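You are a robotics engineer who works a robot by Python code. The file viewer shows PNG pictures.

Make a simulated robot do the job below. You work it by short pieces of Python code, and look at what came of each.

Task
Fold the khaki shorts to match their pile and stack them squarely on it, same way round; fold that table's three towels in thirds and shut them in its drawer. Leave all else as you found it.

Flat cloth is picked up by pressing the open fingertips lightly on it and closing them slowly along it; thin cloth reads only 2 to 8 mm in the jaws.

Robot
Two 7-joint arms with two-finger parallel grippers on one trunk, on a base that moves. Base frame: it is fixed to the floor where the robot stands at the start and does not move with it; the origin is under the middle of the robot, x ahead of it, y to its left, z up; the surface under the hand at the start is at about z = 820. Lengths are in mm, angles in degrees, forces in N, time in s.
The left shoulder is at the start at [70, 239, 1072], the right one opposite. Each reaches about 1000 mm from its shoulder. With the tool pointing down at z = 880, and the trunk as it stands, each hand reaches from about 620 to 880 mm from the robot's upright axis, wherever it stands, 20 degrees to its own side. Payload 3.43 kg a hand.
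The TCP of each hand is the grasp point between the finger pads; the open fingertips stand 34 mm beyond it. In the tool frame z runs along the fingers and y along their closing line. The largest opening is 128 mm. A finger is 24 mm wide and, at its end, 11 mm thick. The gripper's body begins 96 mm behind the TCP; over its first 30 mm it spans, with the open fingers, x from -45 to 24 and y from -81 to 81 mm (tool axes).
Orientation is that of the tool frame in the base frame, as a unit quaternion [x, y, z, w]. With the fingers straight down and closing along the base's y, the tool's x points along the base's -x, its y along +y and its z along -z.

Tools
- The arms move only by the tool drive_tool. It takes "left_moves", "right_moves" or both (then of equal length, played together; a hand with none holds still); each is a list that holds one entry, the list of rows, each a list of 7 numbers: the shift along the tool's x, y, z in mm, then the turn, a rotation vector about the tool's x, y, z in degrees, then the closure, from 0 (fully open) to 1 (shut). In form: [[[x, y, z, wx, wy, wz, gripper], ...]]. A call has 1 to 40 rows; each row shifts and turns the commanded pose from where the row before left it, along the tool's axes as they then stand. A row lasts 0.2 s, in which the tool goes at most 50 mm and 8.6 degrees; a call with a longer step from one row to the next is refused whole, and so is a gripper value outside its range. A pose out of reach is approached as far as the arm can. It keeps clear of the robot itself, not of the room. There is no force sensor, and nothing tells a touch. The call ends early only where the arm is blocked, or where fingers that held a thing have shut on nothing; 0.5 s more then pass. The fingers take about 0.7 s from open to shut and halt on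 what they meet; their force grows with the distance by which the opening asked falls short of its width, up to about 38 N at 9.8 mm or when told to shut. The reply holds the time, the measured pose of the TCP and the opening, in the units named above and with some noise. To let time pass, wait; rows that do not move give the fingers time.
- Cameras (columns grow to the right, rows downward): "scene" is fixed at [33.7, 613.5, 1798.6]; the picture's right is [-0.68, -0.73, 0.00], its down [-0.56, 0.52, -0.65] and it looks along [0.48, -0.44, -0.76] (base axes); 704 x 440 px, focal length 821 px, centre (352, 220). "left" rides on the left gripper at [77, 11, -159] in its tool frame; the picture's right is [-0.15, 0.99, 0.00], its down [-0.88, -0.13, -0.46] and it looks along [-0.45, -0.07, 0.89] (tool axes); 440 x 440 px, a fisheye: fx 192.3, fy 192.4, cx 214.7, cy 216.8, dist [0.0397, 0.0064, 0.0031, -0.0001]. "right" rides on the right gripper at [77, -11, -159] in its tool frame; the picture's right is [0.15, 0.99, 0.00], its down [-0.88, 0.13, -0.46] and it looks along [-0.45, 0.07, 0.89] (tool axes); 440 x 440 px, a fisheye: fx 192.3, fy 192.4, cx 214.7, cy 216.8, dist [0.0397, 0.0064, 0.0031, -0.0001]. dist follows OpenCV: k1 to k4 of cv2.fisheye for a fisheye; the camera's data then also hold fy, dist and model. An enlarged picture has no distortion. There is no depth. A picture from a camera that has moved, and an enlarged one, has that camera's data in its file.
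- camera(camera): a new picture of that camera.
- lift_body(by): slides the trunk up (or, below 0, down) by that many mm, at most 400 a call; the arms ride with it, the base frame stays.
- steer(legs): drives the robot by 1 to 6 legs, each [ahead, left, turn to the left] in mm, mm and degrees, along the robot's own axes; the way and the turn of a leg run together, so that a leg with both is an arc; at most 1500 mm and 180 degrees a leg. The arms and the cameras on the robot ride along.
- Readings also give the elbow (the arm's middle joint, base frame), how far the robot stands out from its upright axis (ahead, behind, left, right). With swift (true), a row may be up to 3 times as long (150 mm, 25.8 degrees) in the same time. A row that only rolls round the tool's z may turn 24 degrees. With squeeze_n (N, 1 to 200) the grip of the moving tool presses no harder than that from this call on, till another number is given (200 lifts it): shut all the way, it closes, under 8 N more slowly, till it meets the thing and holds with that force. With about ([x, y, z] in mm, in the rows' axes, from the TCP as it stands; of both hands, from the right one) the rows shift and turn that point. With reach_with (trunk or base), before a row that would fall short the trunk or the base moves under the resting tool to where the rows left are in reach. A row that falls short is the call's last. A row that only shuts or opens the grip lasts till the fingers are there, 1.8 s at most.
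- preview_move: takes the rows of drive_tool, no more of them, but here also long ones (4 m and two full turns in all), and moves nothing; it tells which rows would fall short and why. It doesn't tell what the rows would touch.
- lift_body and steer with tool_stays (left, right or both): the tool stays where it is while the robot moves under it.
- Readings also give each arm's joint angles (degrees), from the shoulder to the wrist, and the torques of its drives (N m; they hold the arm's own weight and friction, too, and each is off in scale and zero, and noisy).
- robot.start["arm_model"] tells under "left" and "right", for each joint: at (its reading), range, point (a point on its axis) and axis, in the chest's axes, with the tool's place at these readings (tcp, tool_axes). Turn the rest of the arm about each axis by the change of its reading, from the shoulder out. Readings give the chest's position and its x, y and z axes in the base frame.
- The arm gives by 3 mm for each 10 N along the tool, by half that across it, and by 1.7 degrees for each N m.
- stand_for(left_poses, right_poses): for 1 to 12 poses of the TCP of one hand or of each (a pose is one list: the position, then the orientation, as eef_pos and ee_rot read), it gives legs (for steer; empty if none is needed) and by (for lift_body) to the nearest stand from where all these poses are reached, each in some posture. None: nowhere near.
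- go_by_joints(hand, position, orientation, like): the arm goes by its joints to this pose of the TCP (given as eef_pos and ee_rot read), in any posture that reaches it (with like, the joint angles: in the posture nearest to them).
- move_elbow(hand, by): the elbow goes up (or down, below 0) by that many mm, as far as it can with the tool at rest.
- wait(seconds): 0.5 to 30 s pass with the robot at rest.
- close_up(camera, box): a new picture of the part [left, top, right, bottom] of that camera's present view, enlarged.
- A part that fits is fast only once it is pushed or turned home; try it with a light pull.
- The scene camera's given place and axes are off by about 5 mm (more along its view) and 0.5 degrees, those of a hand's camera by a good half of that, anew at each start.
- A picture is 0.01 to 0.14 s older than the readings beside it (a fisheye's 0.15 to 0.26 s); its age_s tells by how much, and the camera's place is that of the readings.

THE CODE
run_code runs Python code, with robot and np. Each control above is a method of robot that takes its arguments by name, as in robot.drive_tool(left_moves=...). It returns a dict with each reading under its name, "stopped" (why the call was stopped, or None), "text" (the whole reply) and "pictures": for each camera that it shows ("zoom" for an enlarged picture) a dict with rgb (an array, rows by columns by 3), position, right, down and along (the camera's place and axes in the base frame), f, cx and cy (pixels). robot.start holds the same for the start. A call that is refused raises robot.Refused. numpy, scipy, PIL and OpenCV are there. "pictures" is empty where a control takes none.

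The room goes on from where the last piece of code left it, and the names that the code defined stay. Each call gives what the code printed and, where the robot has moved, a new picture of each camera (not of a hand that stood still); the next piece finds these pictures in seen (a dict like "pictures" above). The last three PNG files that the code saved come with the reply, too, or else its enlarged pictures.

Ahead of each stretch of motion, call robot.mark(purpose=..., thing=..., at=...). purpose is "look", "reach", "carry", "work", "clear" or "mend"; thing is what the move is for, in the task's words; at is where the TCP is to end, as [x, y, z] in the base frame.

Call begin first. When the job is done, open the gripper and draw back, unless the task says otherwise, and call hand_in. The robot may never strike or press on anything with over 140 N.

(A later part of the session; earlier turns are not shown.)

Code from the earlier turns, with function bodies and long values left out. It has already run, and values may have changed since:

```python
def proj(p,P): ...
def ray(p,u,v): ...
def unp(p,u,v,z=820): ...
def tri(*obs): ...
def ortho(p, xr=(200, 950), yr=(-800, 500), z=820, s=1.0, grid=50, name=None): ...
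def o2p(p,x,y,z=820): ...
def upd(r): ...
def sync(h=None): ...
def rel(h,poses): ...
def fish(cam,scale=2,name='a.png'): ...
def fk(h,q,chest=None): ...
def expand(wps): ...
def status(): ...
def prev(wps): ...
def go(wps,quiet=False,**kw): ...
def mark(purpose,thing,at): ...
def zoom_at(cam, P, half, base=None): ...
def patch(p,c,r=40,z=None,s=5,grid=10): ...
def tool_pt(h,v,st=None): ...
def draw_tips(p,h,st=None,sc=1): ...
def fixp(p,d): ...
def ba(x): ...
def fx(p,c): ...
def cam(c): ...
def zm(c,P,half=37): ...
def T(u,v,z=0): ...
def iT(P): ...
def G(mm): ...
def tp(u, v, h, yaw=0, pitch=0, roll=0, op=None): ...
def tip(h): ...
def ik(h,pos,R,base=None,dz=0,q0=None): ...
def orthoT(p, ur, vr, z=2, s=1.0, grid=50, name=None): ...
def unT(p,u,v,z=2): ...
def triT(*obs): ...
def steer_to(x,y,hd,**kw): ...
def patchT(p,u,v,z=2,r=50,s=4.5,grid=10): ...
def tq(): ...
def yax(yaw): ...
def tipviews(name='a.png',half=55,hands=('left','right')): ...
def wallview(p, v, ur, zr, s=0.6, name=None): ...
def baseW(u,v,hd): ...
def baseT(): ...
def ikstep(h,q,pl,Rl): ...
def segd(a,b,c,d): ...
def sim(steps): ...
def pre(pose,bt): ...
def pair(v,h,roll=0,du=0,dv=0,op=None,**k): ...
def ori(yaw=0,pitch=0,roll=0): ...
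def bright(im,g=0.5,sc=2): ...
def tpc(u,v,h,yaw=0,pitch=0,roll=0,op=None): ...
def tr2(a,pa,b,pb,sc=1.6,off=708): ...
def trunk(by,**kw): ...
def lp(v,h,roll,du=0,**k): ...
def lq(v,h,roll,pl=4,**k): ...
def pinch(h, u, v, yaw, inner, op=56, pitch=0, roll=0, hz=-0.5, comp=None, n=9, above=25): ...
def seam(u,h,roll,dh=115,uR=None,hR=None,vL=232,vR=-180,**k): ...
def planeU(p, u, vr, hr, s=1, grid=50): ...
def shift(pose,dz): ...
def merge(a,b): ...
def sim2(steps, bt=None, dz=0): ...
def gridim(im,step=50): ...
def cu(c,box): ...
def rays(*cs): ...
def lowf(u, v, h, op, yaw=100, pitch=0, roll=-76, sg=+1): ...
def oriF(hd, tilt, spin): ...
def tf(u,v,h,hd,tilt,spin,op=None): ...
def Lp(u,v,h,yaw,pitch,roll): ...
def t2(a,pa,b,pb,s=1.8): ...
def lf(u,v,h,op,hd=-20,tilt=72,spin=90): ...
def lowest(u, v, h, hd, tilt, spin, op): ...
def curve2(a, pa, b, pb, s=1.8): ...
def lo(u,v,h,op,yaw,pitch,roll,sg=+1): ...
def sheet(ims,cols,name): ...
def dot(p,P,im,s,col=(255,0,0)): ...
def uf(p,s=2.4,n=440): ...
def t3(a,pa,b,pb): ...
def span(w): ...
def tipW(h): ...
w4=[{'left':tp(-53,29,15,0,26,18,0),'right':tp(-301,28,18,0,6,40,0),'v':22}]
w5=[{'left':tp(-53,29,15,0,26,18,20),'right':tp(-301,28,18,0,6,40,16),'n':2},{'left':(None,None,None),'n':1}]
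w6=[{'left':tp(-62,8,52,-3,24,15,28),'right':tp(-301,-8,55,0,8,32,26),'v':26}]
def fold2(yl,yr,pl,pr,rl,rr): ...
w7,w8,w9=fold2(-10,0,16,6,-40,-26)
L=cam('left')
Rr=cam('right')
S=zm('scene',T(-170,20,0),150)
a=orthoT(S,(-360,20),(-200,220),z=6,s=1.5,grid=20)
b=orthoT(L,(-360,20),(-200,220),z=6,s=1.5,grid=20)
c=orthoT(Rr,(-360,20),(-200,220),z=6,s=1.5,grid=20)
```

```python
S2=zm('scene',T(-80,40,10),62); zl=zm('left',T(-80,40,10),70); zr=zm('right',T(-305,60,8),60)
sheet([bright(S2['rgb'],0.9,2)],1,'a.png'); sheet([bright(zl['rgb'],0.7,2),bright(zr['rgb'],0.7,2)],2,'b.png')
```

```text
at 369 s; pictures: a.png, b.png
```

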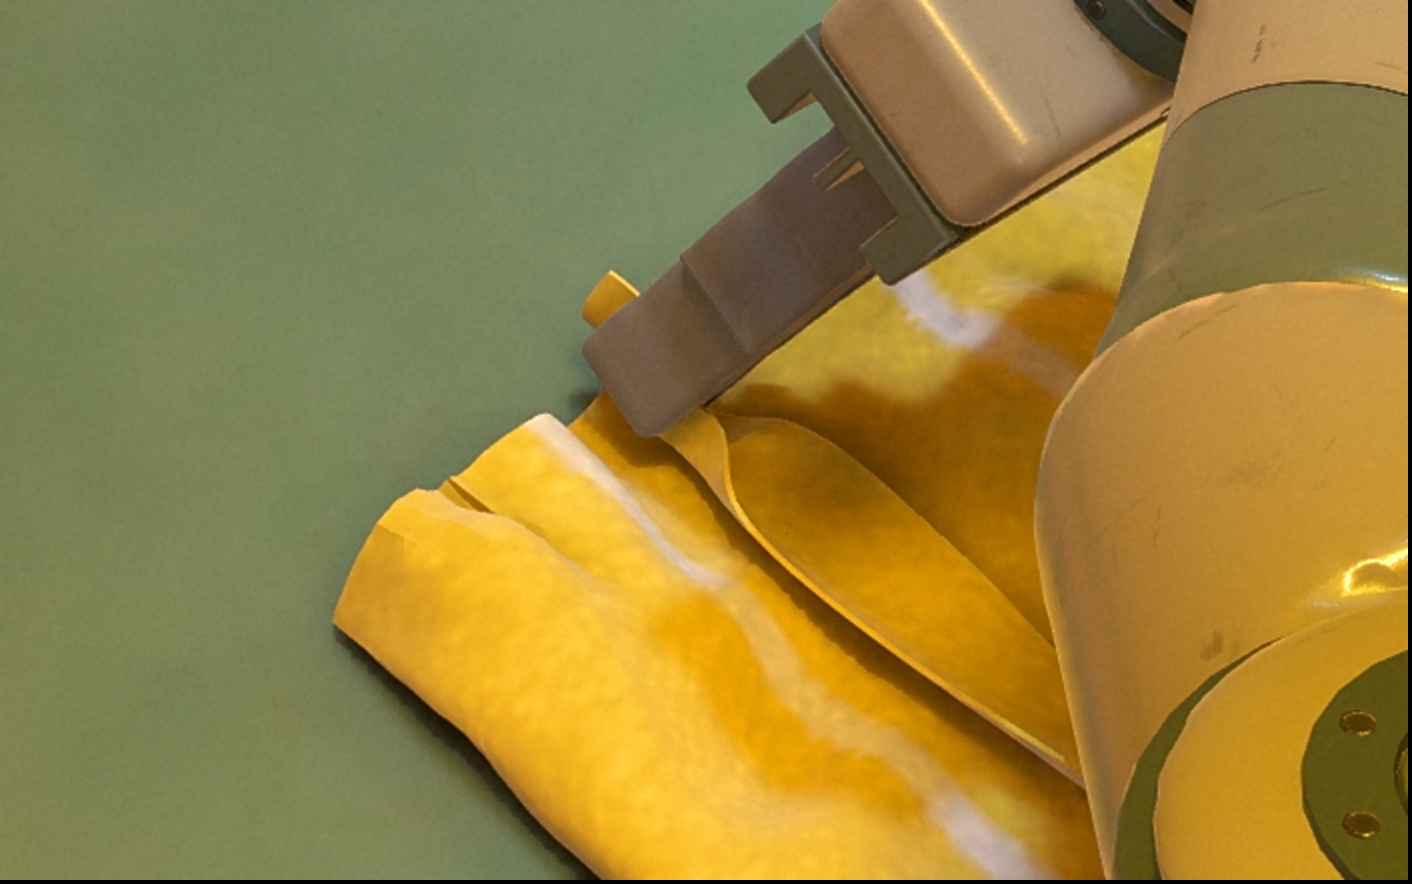

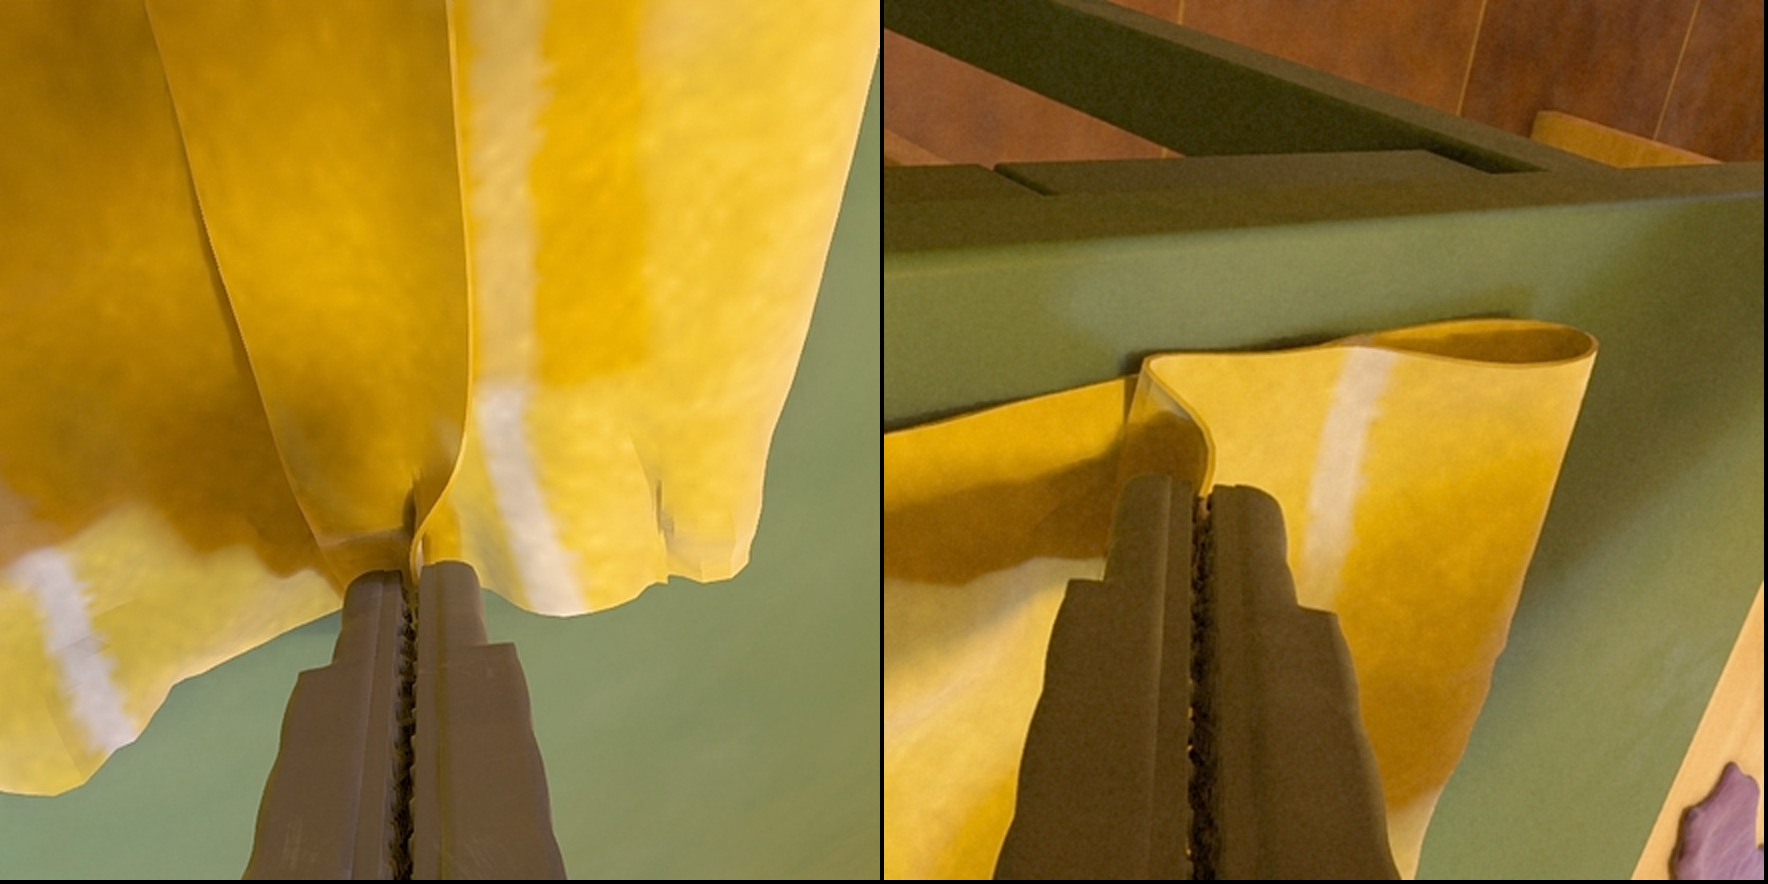

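```python
m1=[{'left':tp(-54,48,88,0,24,14,0),'right':tp(-302,48,88,0,8,32,0),'v':26},
    {'left':tp(-55,120,156,-2,20,8,0),'right':tp(-302,120,156,2,10,20,0),'v':30},
    {'left':tp(-55,180,112,-4,18,4,0),'right':tp(-302,180,112,2,12,14,0),'v':28}]
m2=[{'left':tp(-55,226,66,-4,18,4,0),'right':tp(-302,226,66,2,12,12,0),'v':24}]
m3=[{'left':tp(-55,150,60,-2,20,10,0),'right':tp(-302,150,60,2,10,24,0),'v':26},
    {'left':tp(-55,80,52,0,24,16,0),'right':tp(-302,80,52,0,8,36,0),'v':26},
    {'left':tp(-55,40,16,0,26,18,0),'right':tp(-302,40,18,0,6,40,0),'v':18}]
sim([('arms',m1+m2+m3)])
mark('mend','yellow towel, first fold',m3[-1]['right'][0])
go(m1)
S2=zm('scene',T(-110,120,60),100); zl=zm('left',T(-120,130,60),90); zr=zm('right',T(-305,120,50),80)
sheet([bright(S2['rgb'],0.9,1.6)],1,'a.png'); sheet([bright(zl['rgb'],0.7,2),bright(zr['rgb'],0.7,2)],2,'b.png')
```

```text
gap 37 vmin -464 | l e0 q[85, 3, -95, 66, 60, -85, 63] el[-347, 270, 372] | r e0 q[50, 27, -53, 118, 65, -85, 75] el[-462, -374, 172]
  gap 46 vmin -413 | l e0 q[89, 15, -89, 74, 68, -86, 56] el[-352, 358, 408] | r e0 q[64, 12, -59, 112, 64, -101, 85] el[-385, -264, 241]
  gap 62 vmin -306 | l e0 q[85, 23, -88, 76, 70, -80, 50] el[-369, 416, 380] | r e0 q[64, 3, -67, 104, 56, -101, 87] el[-381, -196, 238]
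  gap 66 vmin -267 | l e0 q[82, 28, -89, 76, 68, -76, 47] el[-384, 446, 356] | r e0 q[63, -3, -72, 96, 52, -97, 86] el[-390, -152, 225]
  gap 57 vmin -332 | l e0 q[82, 17, -92, 73, 62, -80, 56] el[-359, 371, 355] | r e0 q[56, 13, -65, 109, 55, -88, 81] el[-415, -268, 184]
  gap 42 vmin -432 | l e0 q[82, 6, -96, 67, 57, -84, 63] el[-349, 290, 350] | r e0 q[47, 26, -57, 115, 62, -76, 74] el[-470, -368, 156]
  gap 33 vmin -474 | l e0 q[79, -1, -98, 60, 53, -82, 64] el[-355, 240, 327] | r e0 q[42, 32, -55, 112, 67, -69, 64] el[-508, -409, 145]
left [511.8, 219.2, 967.7] err [-1.1  1.3 -0.3] 0.3 open 2.0 elbow [187.0, 435.0, 1204.0] q [85.8, 23.4, -88.5, 76.9, 69.4, -80.1, 50.2]
right [271.9, 193.0, 966.4] err [ 0.9  0.5 -0.4] 0.1 open 2.0 elbow [222.0, -178.0, 1058.0] q [64.3, 3.3, -66.6, 104.6, 55.9, -101.2, 86.4]
chest [-251.4, 20.1, 1232.4] base [-255.9, 22.0, 4.4] t 372.0
at 372 s; pictures: scene, right, left, a.png, b.png
```

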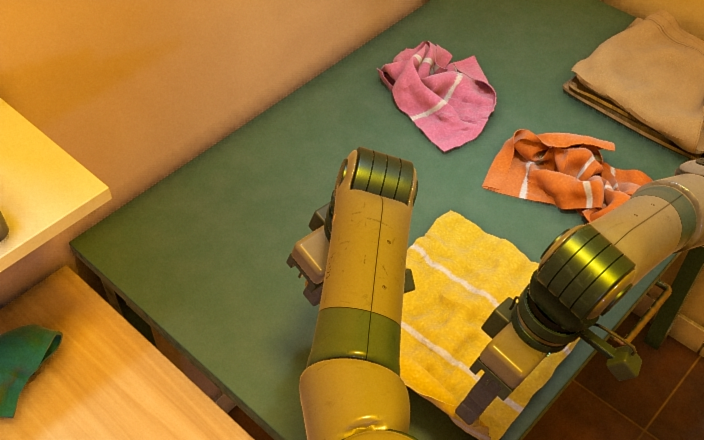

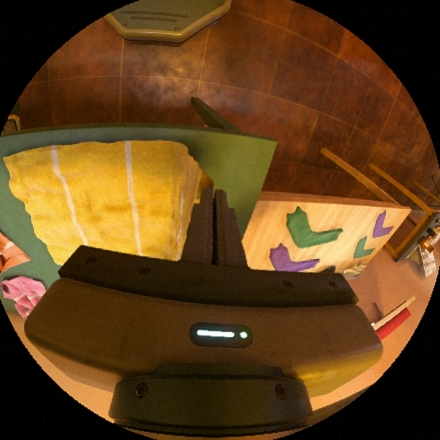

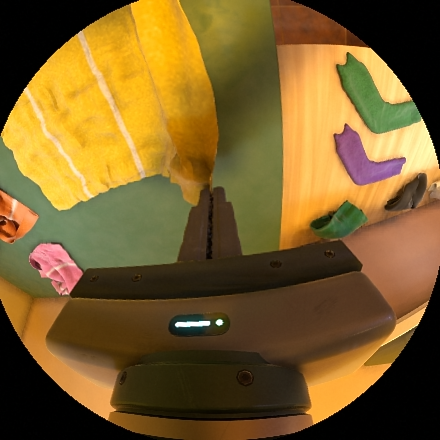

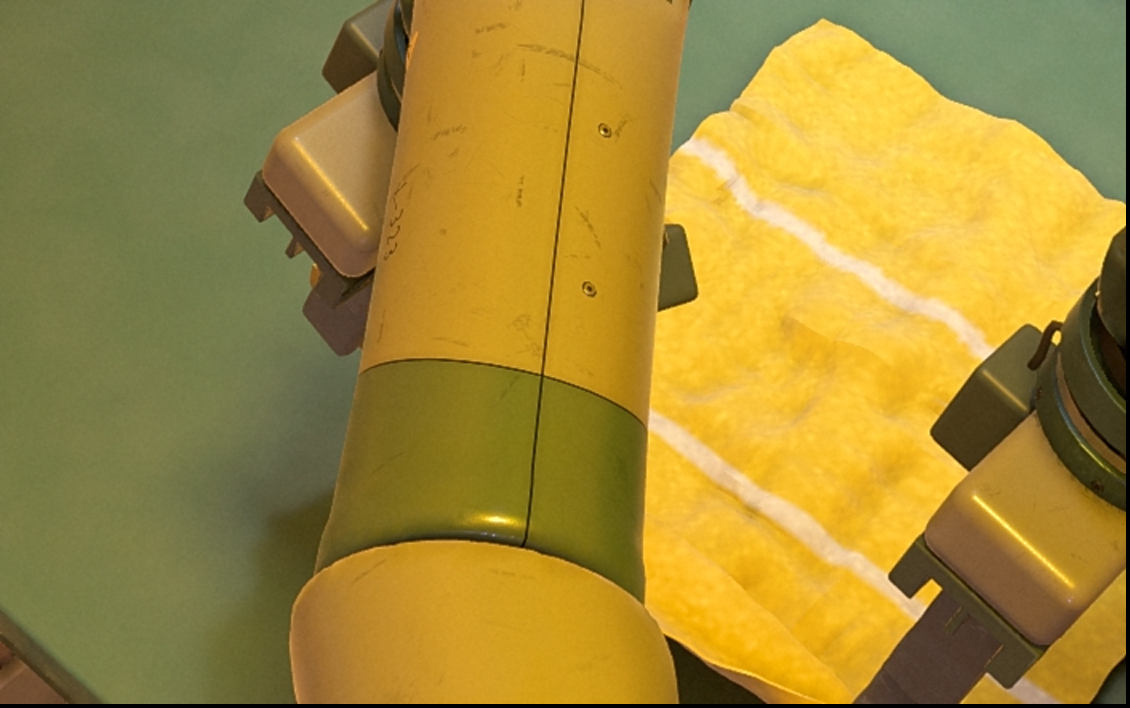

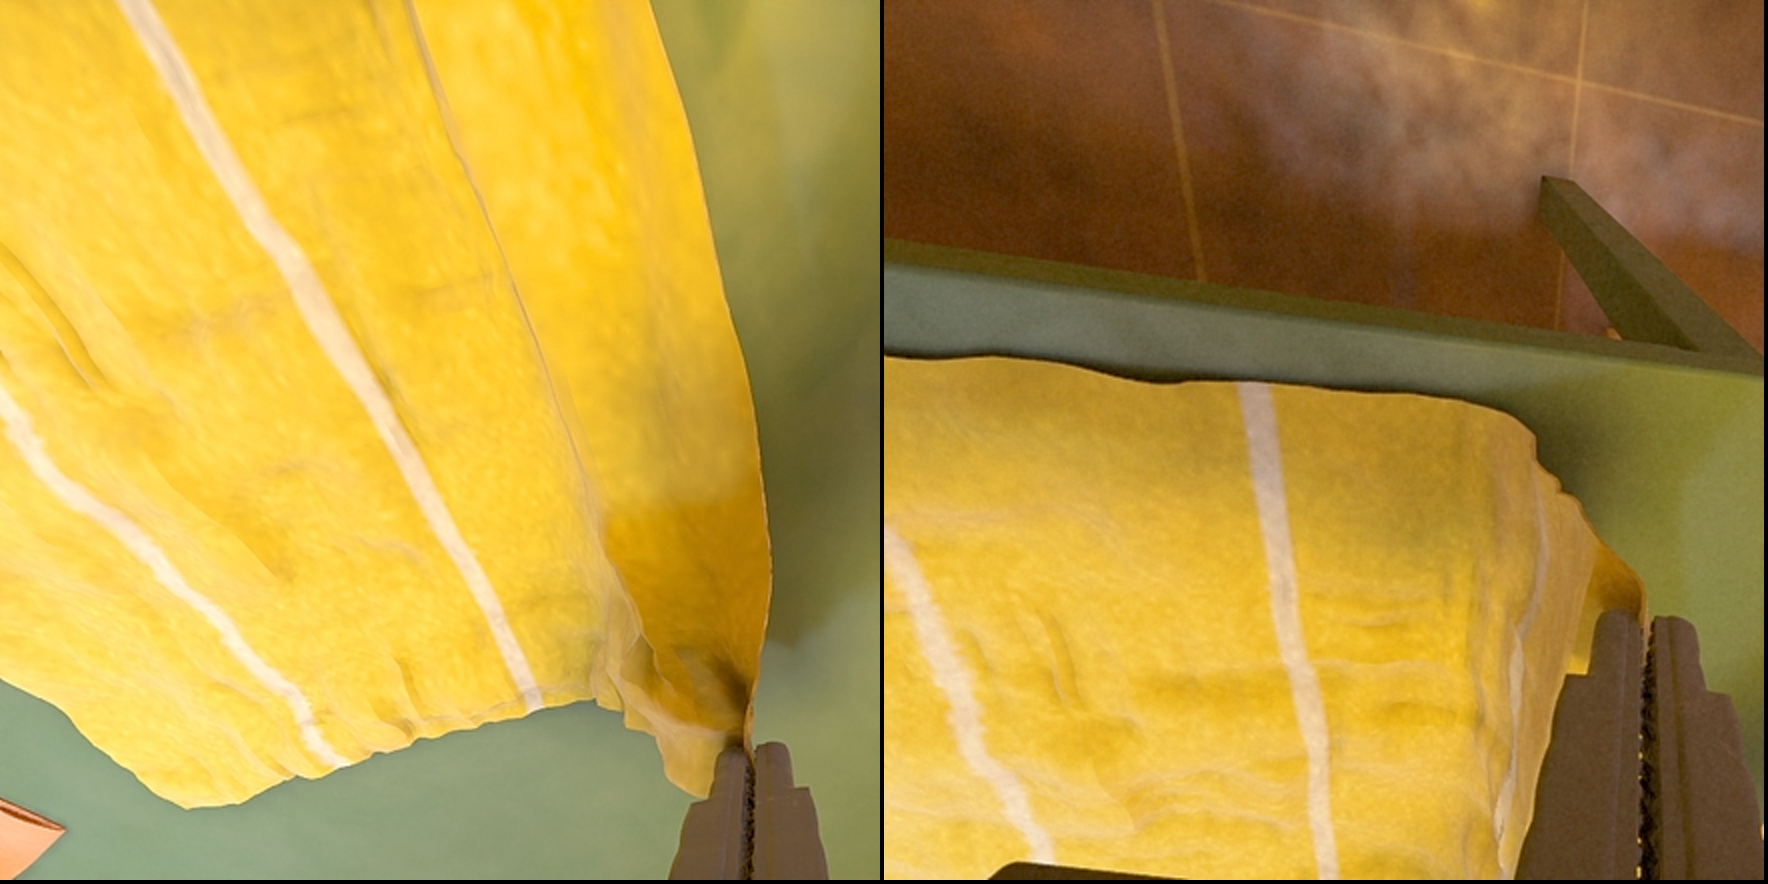

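```python
m2=[{'left':tp(-54,232,72,-4,18,2,0),'right':tp(-302,232,72,2,12,8,0),'v':26},{'left':tp(-53,266,36,-4,18,0,0),'right':tp(-302,266,36,3,13,4,0),'v':22}]
sim([('arms',m2)])
go(m2)
L=cam('left'); Rr=cam('right'); S=zm('scene',T(-170,20,0),150)
zl=zm('left',T(-120,190,10),90); zr=zm('right',T(-305,190,10),80)
sheet([bright(zl['rgb'],0.7,2),bright(zr['rgb'],0.7,2)],2,'b.png')
a=orthoT(S,(-360,20),(-200,300),z=3,s=1.3,grid=20); b=orthoT(L,(-360,20),(-200,300),z=3,s=1.3,grid=20); c=orthoT(Rr,(-360,20),(-200,300),z=3,s=1.3,grid=20)
sheet([a,b,c],3,'a.png')
```

```text
gap 63 vmin -265 | l e0 q[82, 29, -88, 77, 70, -75, 46] el[-387, 457, 357] | r e0 q[65, -5, -72, 93, 53, -101, 86] el[-386, -129, 237]
  gap 53 vmin -265 | l e0 q[79, 32, -88, 75, 70, -70, 42] el[-401, 479, 337] | r e0 q[64, -11, -77, 84, 49, -99, 84] el[-398, -85, 235]
left [506.8, 308.6, 891.4] err [-1.4  2.5 -0.6] 0.1 open 2.0 elbow [150.0, 492.0, 1159.0] q [78.1, 32.2, -87.2, 75.6, 68.9, -70.3, 42.3]
right [263.5, 284.4, 891.2] err [ 0.3  0.6 -0.5] 0.2 open 2.0 elbow [195.9, -73.0, 1060.0] q [63.8, -10.9, -77.3, 84.1, 48.6, -98.1, 83.7]
chest [-251.8, 22.0, 1235.6] base [-255.9, 22.0, 4.4] t 374.5
at 374 s; pictures: scene, right, left, b.png, a.png
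```

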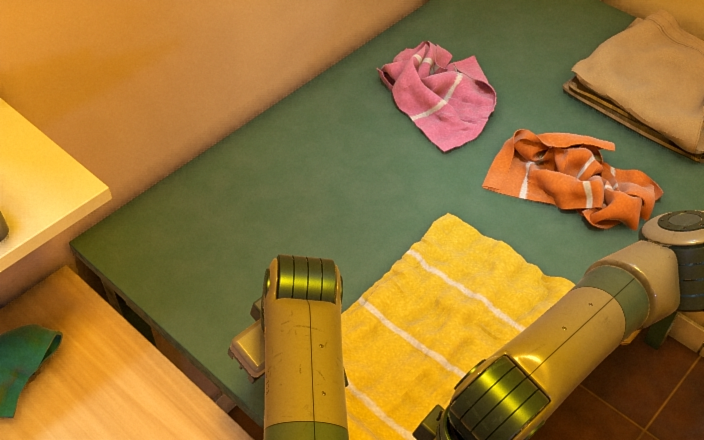

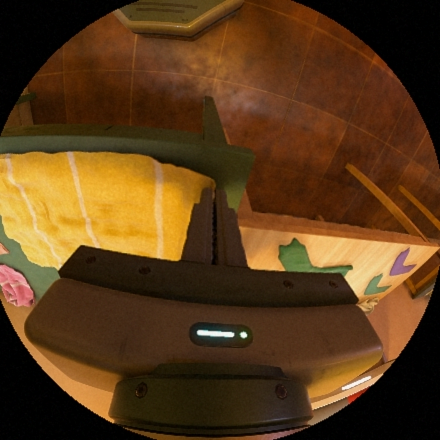

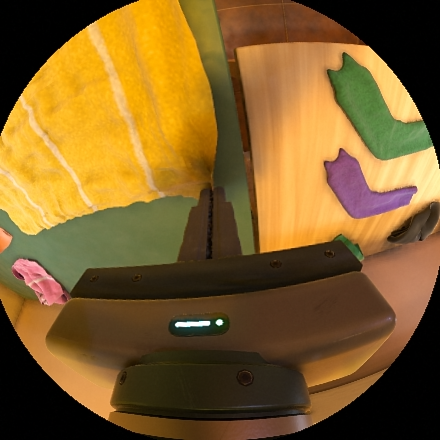

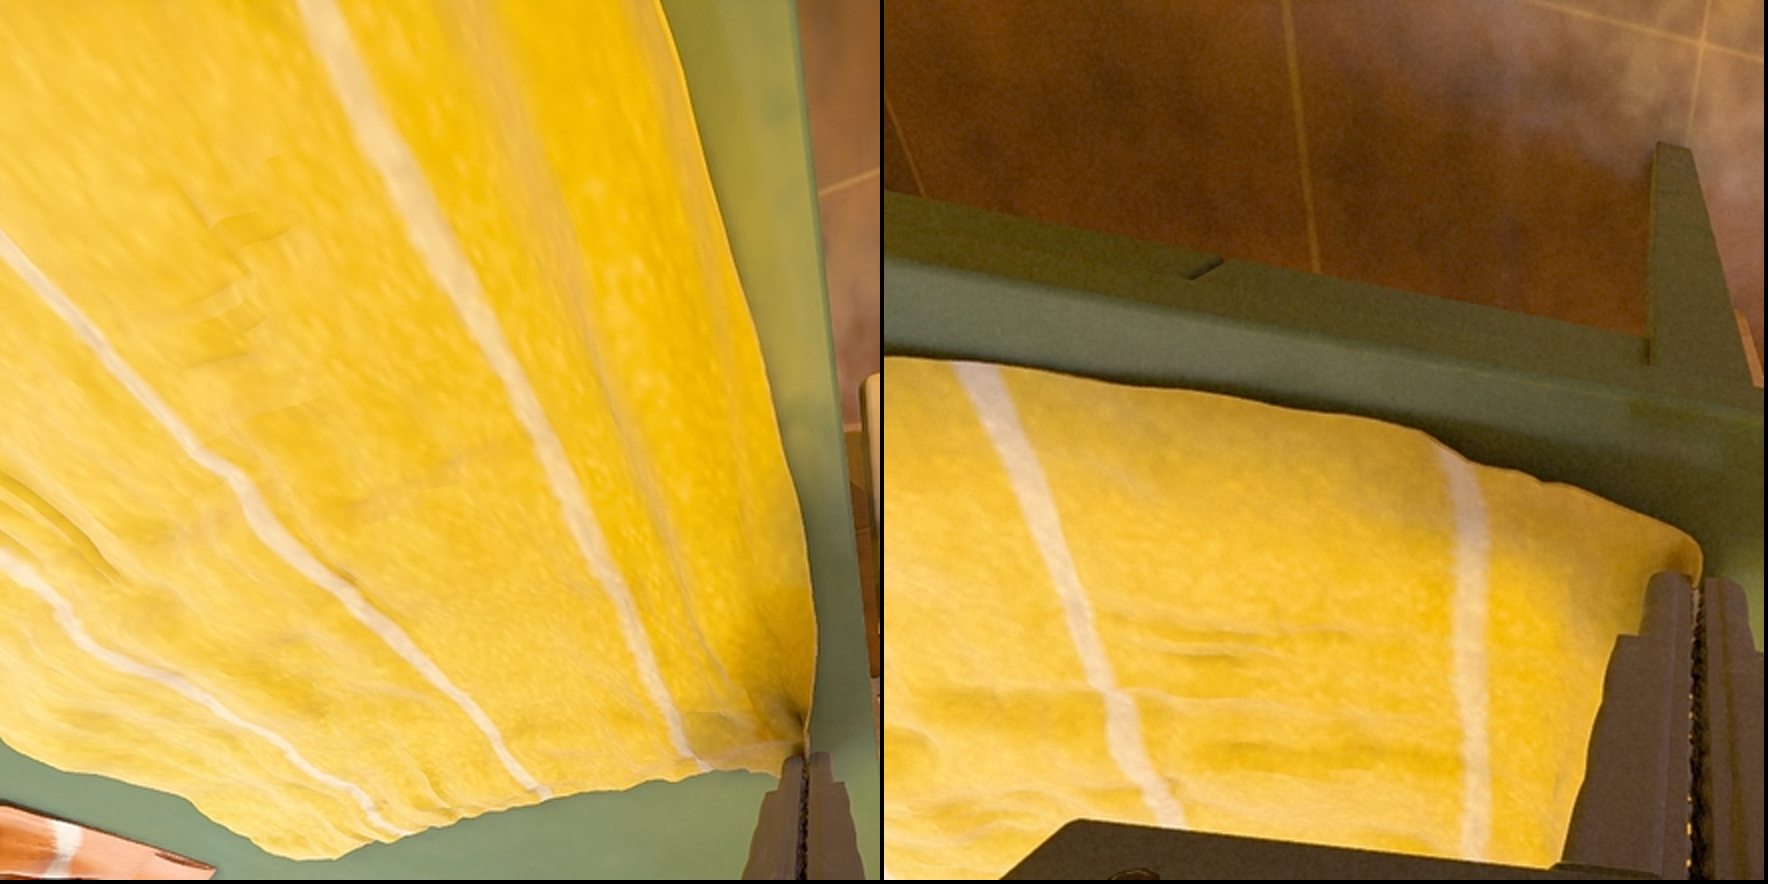

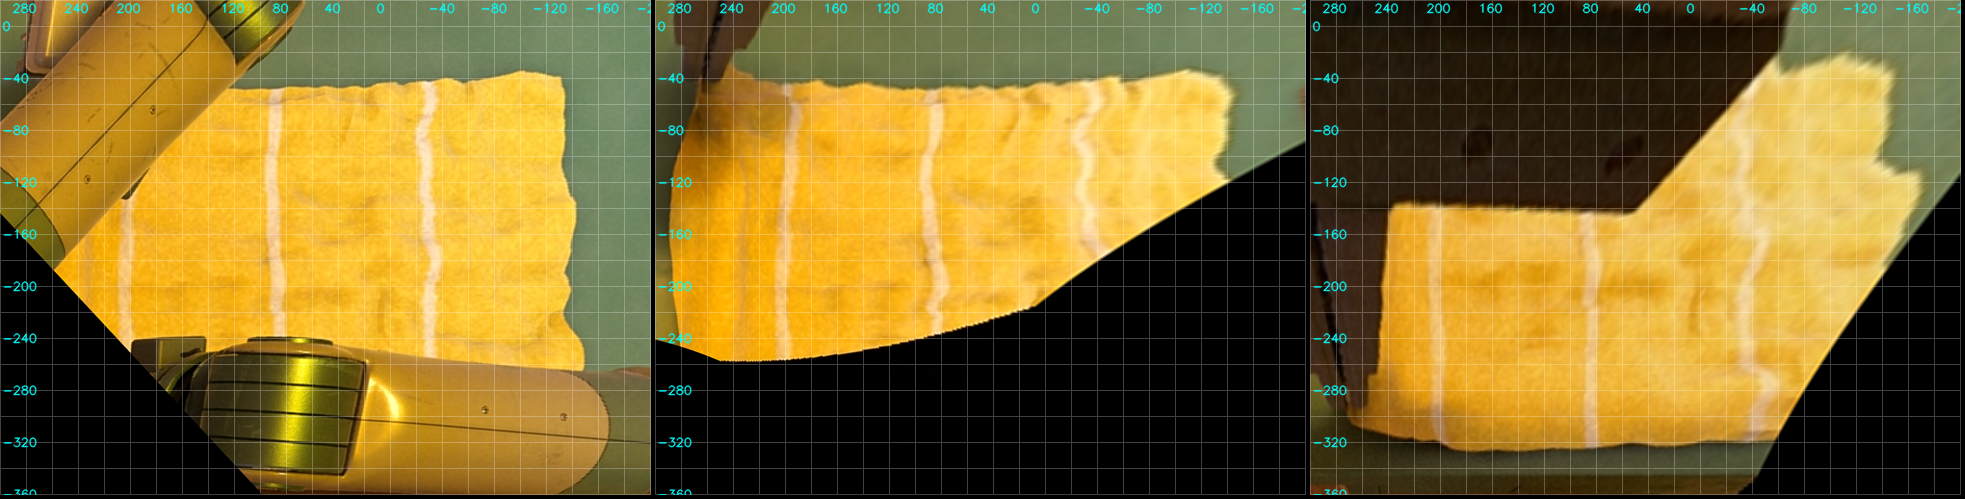

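```python
m3=[{'left':tp(-55,246,64,-4,18,2,0),'right':tp(-304,246,64,3,12,8,0),'v':20},
    {'left':tp(-57,206,80,-4,19,6,0),'right':tp(-306,206,80,2,12,14,0),'v':22},
    {'left':tp(-59,158,72,-2,20,10,0),'right':tp(-308,158,72,2,10,22,0),'v':25},
    {'left':tp(-60,95,54,0,23,15,0),'right':tp(-309,95,54,0,8,33,0),'v':24}]
mark('work','yellow towel, first fold',tp(-309,42,18,0,6,40,0)[0])
go(m3)
L=cam('left'); Rr=cam('right'); S=zm('scene',T(-170,20,0),150)
zl=zm('left',T(-100,110,20),80); zr=zm('right',T(-315,120,20),60)
sheet([bright(zl['rgb'],0.7,2),bright(zr['rgb'],0.7,2)],2,'b.png')
a=orthoT(S,(-360,20),(-200,240),z=10,s=1.4,grid=20); b=orthoT(L,(-360,20),(-200,240),z=10,s=1.4,grid=20); c=orthoT(Rr,(-360,20),(-200,240),z=10,s=1.4,grid=20)
sheet([a,b,c],3,'a.png')
```

```text
left [510.9, 126.9, 909.2] err [-1.4  0.9  0.3] 0.1 open 2.0 elbow [215.0, 329.0, 1176.0] q [82.4, 8.7, -95.4, 70.4, 57.5, -83.9, 62.9]
right [273.2, 98.0, 903.4] err [-0.1  0.6 -0.5] 0.1 open 2.0 elbow [155.0, -334.0, 981.0] q [48.6, 23.4, -58.7, 115.2, 58.8, -80.2, 76.5]
chest [-251.6, 19.5, 1235.1] base [-255.9, 22.0, 4.4] t 378.2
at 378 s; pictures: scene, right, left, b.png, a.png
```

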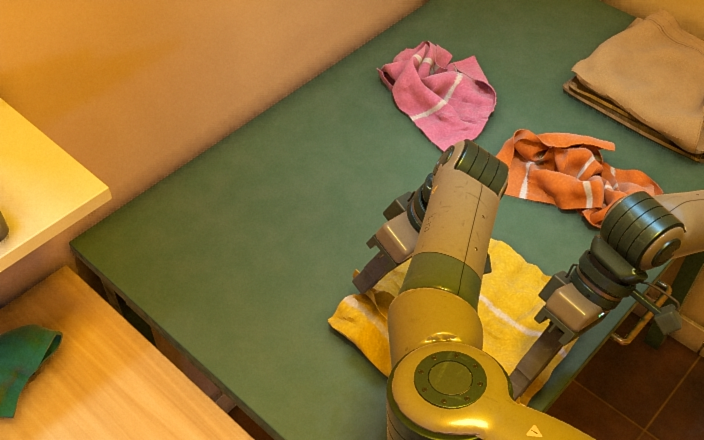

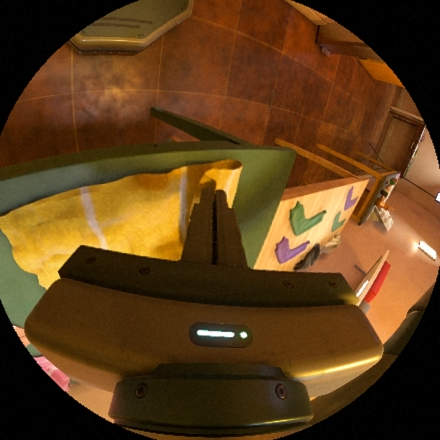

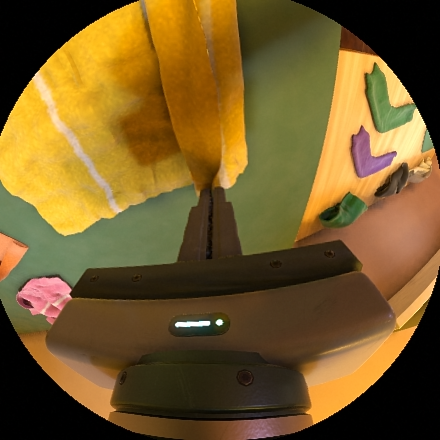

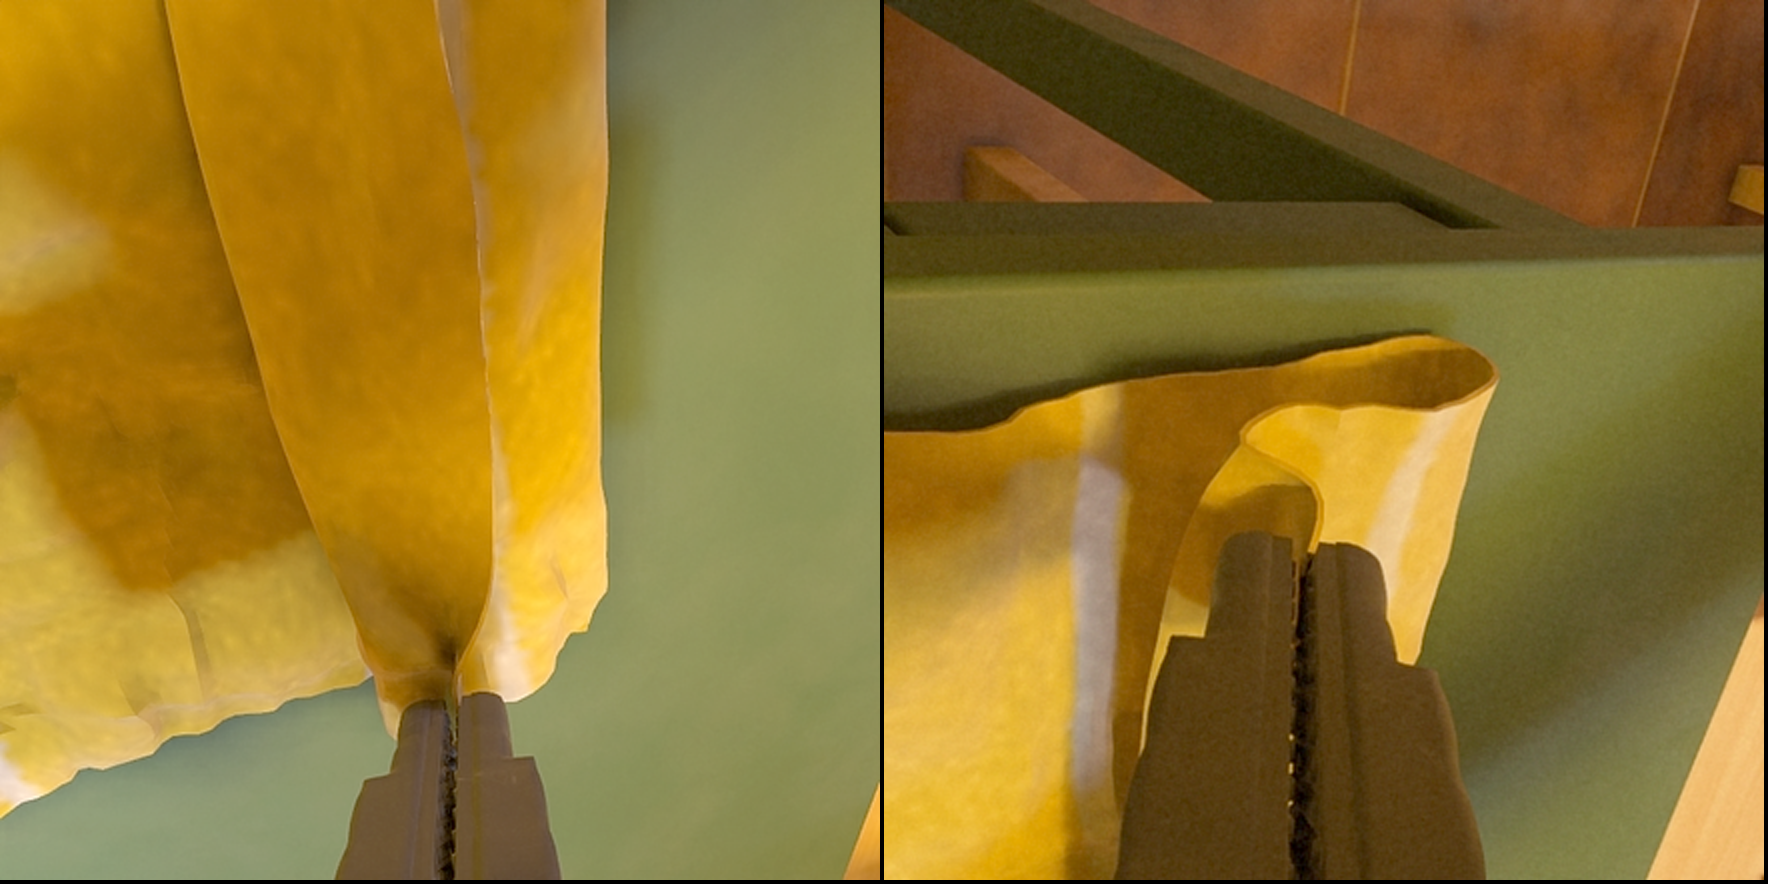

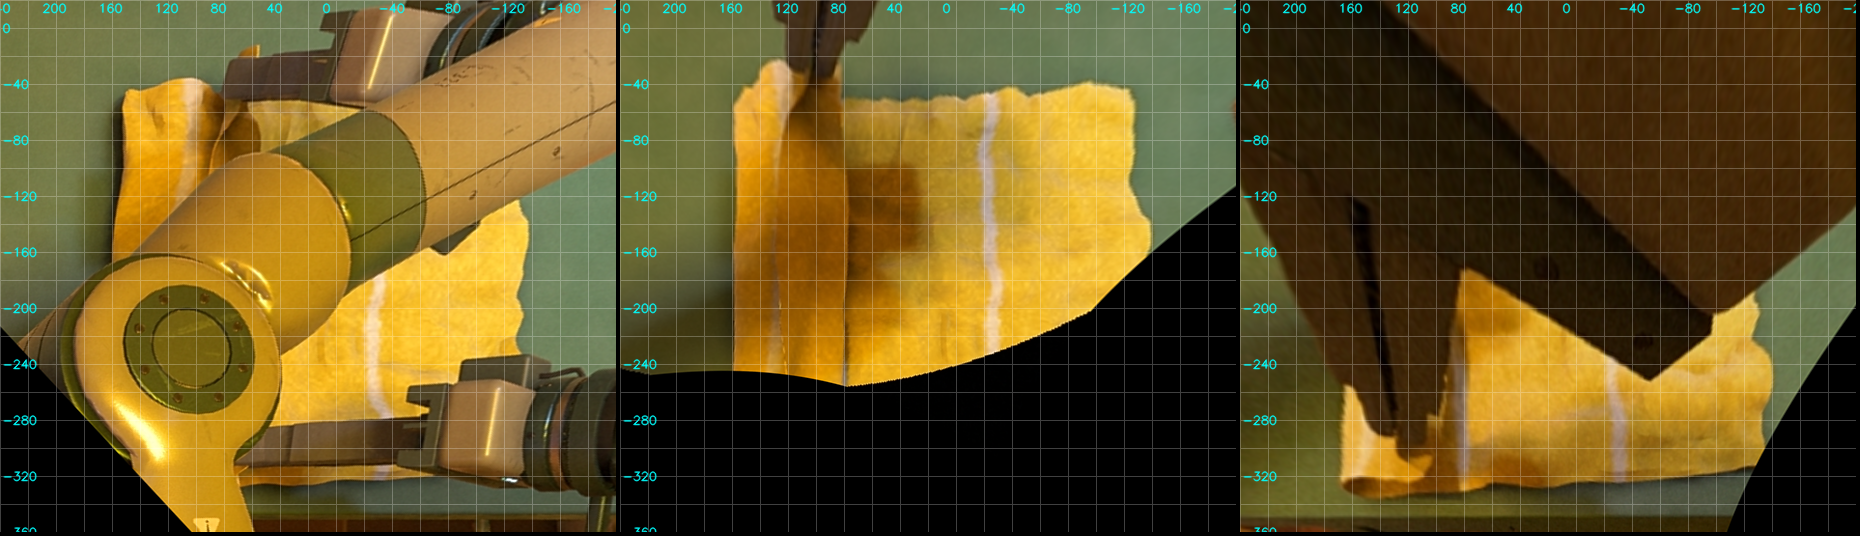

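```python
m4=[{'left':tp(-60,44,48,0,25,18,0),'right':tp(-310,44,48,0,7,40,0),'v':18},
    {'left':tp(-60,33,16,0,26,19,0),'right':tp(-310,33,18,0,6,43,0),'v':14}]
sim([('arms',m4)])
go(m4)
L=cam('left'); Rr=cam('right'); S=zm('scene',T(-170,20,0),150)
zl=zm('left',T(-100,70,10),80); zr=zm('right',T(-315,80,10),60)
sheet([bright(zl['rgb'],0.7,2),bright(zr['rgb'],0.7,2)],2,'b.png')
a=orthoT(S,(-360,20),(-200,240),z=10,s=1.4,grid=20); b=orthoT(L,(-360,20),(-200,240),z=10,s=1.4,grid=20); c=orthoT(Rr,(-360,20),(-200,240),z=10,s=1.4,grid=20)
sheet([a,b,c],3,'a.png')
```

```text
gap 41 vmin -472 | l e0 q[82, 1, -97, 64, 56, -85, 64] el[-350, 251, 347] | r e0 q[43, 32, -54, 117, 66, -72, 68] el[-502, -408, 150]
  gap 37 vmin -485 | l e0 q[79, -2, -99, 60, 53, -83, 64] el[-355, 232, 328] | r e0 q[39, 34, -53, 114, 69, -66, 61] el[-525, -421, 137]
left [514.3, 63.6, 869.6] err [-1.2  1.4 -0.6] 0.1 open 2.0 elbow [215.0, 251.0, 1151.0] q [79.3, -1.7, -99.0, 60.1, 52.9, -82.8, 64.6]
right [279.5, 30.6, 863.7] err [ 0.9 -0.3 -0.3] 0.3 open 2.0 elbow [93.0, -414.0, 961.0] q [38.8, 34.2, -52.5, 113.1, 69.0, -65.9, 60.3]
chest [-251.9, 18.6, 1235.3] base [-255.9, 22.0, 4.4] t 381.0
at 381 s; pictures: scene, right, left, b.png, a.png
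```

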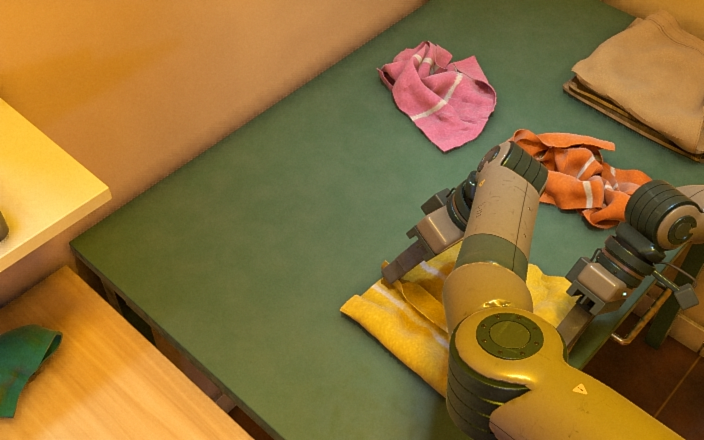

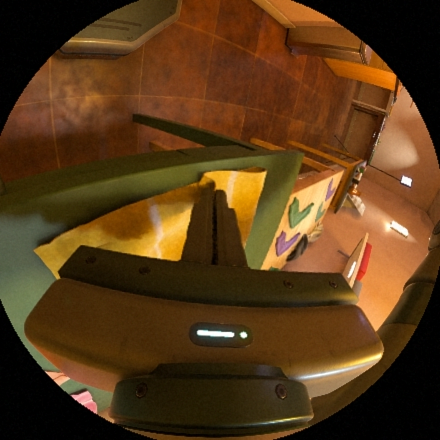

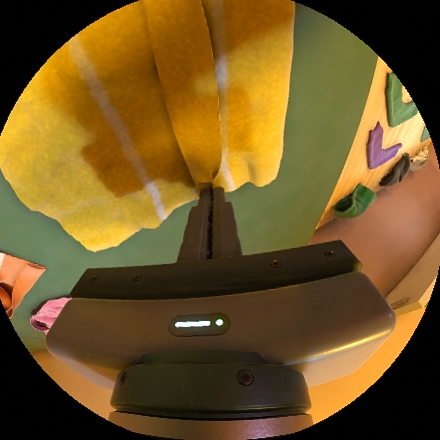

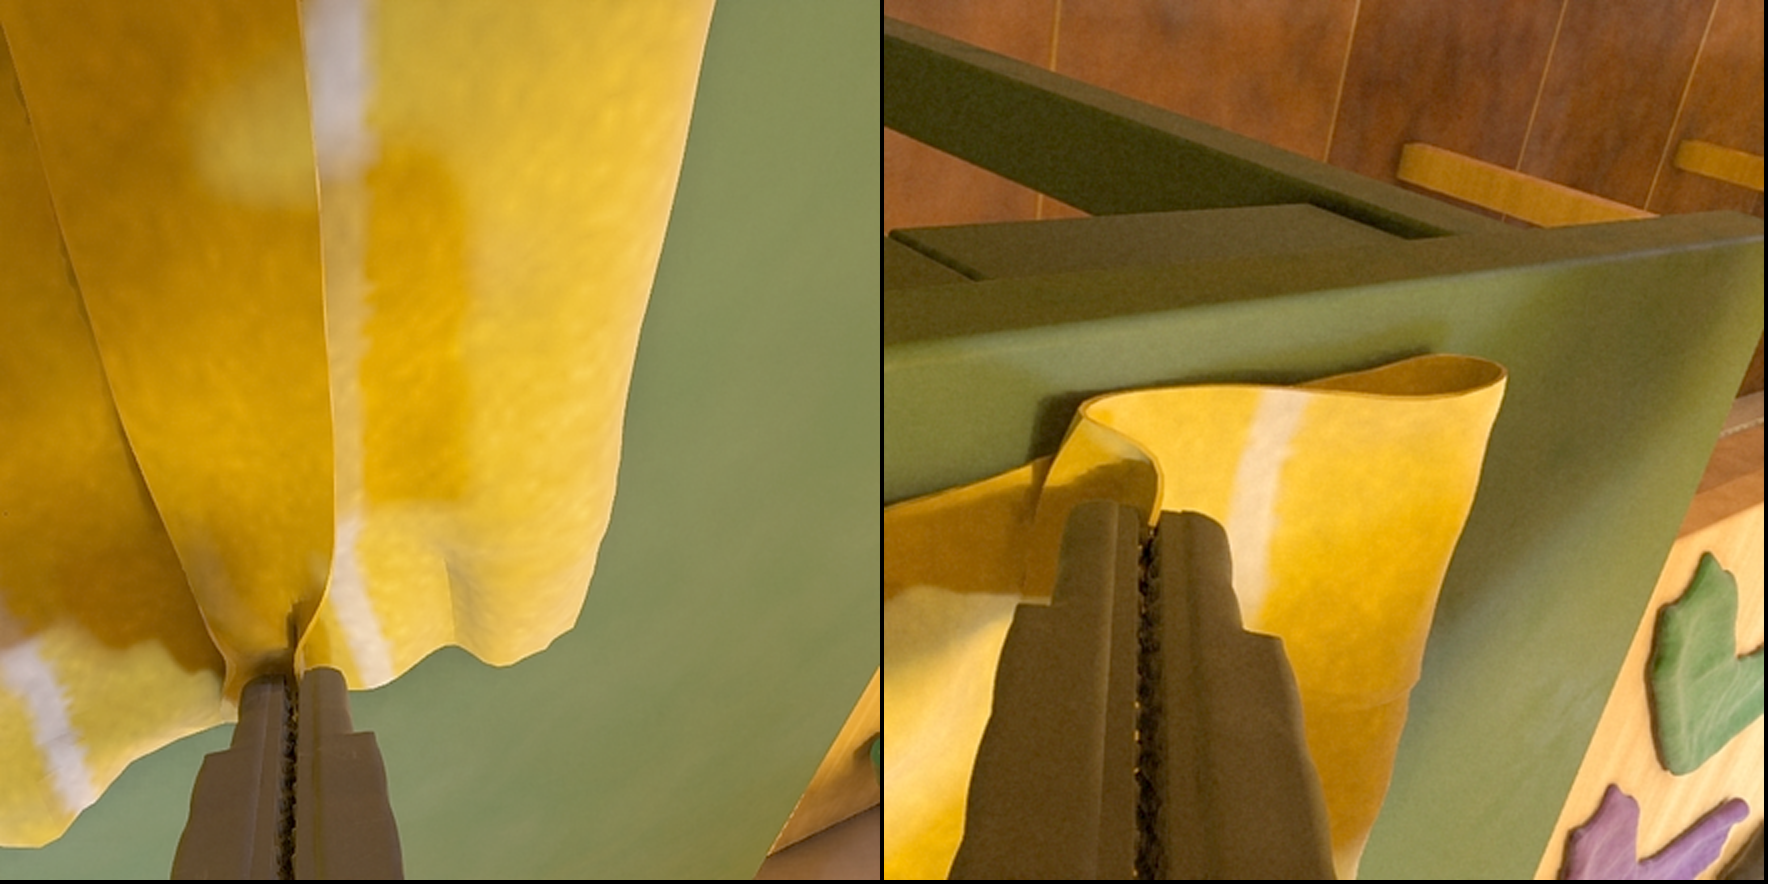

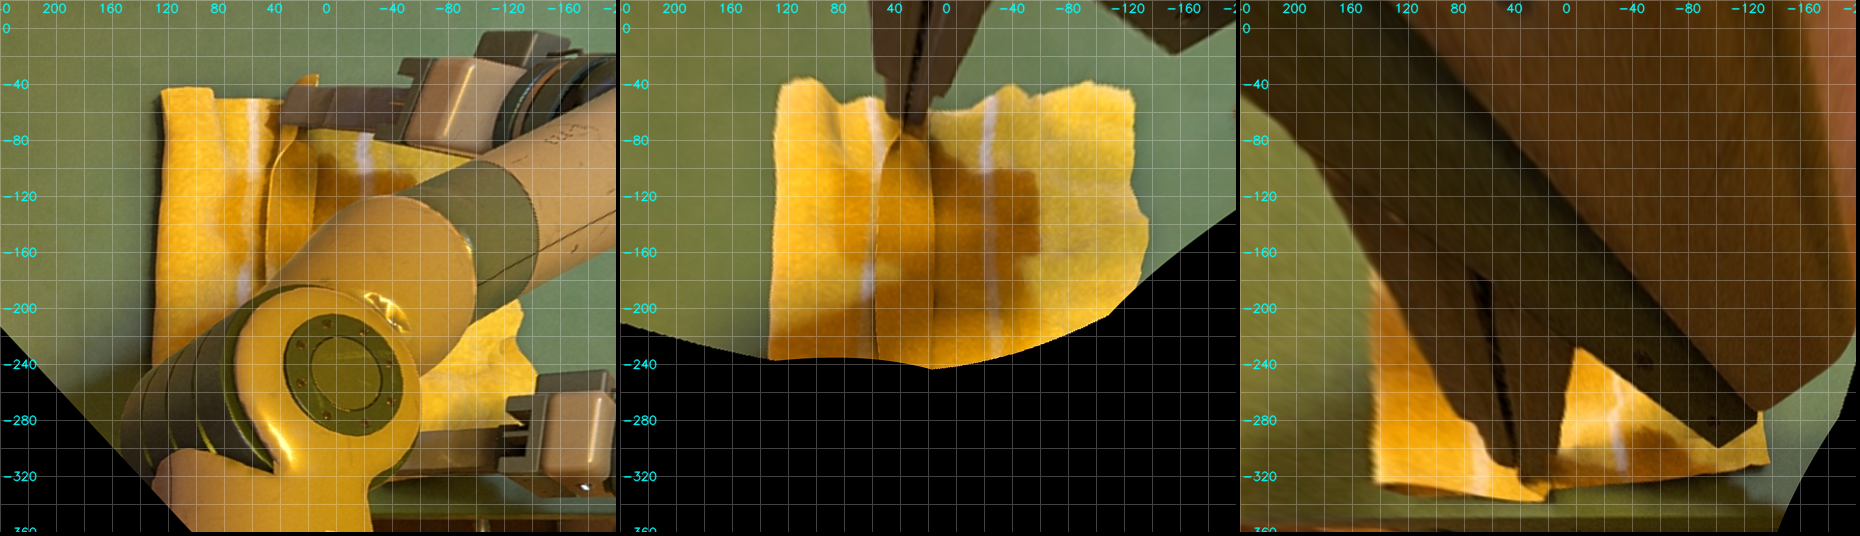

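```python
m5=[{'left':tp(-54,70,52,0,18,18,0),'right':tp(-311,70,52,0,14,42,0),'v':14}]
sim([('arms',m5)])
mark('mend','yellow towel, first fold',m5[-1]['right'][0])
go(m5)
def look3(vc=70,hc=20):
    global L,Rr,S,zl,zr
    L=cam('left'); Rr=cam('right'); S=zm('scene',T(-170,20,0),150)
    zl=zm('left',T(-100,vc,hc),80); zr=zm('right',T(-315,vc+10,hc),60)
    sheet([bright(zl['rgb'],0.7,2),bright(zr['rgb'],0.7,2)],2,'b.png')
    a=orthoT(S,(-360,20),(-200,240),z=10,s=1.4,grid=20); b=orthoT(L,(-360,20),(-200,240),z=10,s=1.4,grid=20); c=orthoT(Rr,(-360,20),(-200,240),z=10,s=1.4,grid=20)
    sheet([a,b,c],3,'a.png')
look3(90,25)
```

```text
gap 49 vmin -479 | l e0 q[82, 1, -95, 56, 61, -86, 56] el[-350, 248, 351] | r e0 q[40, 30, -54, 121, 55, -70, 75] el[-511, -391, 129]
left [521.5, 101.0, 906.1] err [-1.6  1.1 -0.4] 0.4 open 2.0 elbow [219.0, 267.0, 1173.0] q [82.0, 0.5, -94.4, 56.1, 60.8, -87.0, 56.0]
right [271.1, 68.9, 899.5] err [1.1 0.6 0.1] 0.5 open 2.0 elbow [107.0, -385.0, 955.0] q [40.2, 30.1, -54.2, 121.1, 53.9, -69.4, 74.9]
chest [-251.7, 19.0, 1235.3] base [-255.9, 22.0, 4.4] t 382.4
at 382 s; pictures: scene, right, left, b.png, a.png
```

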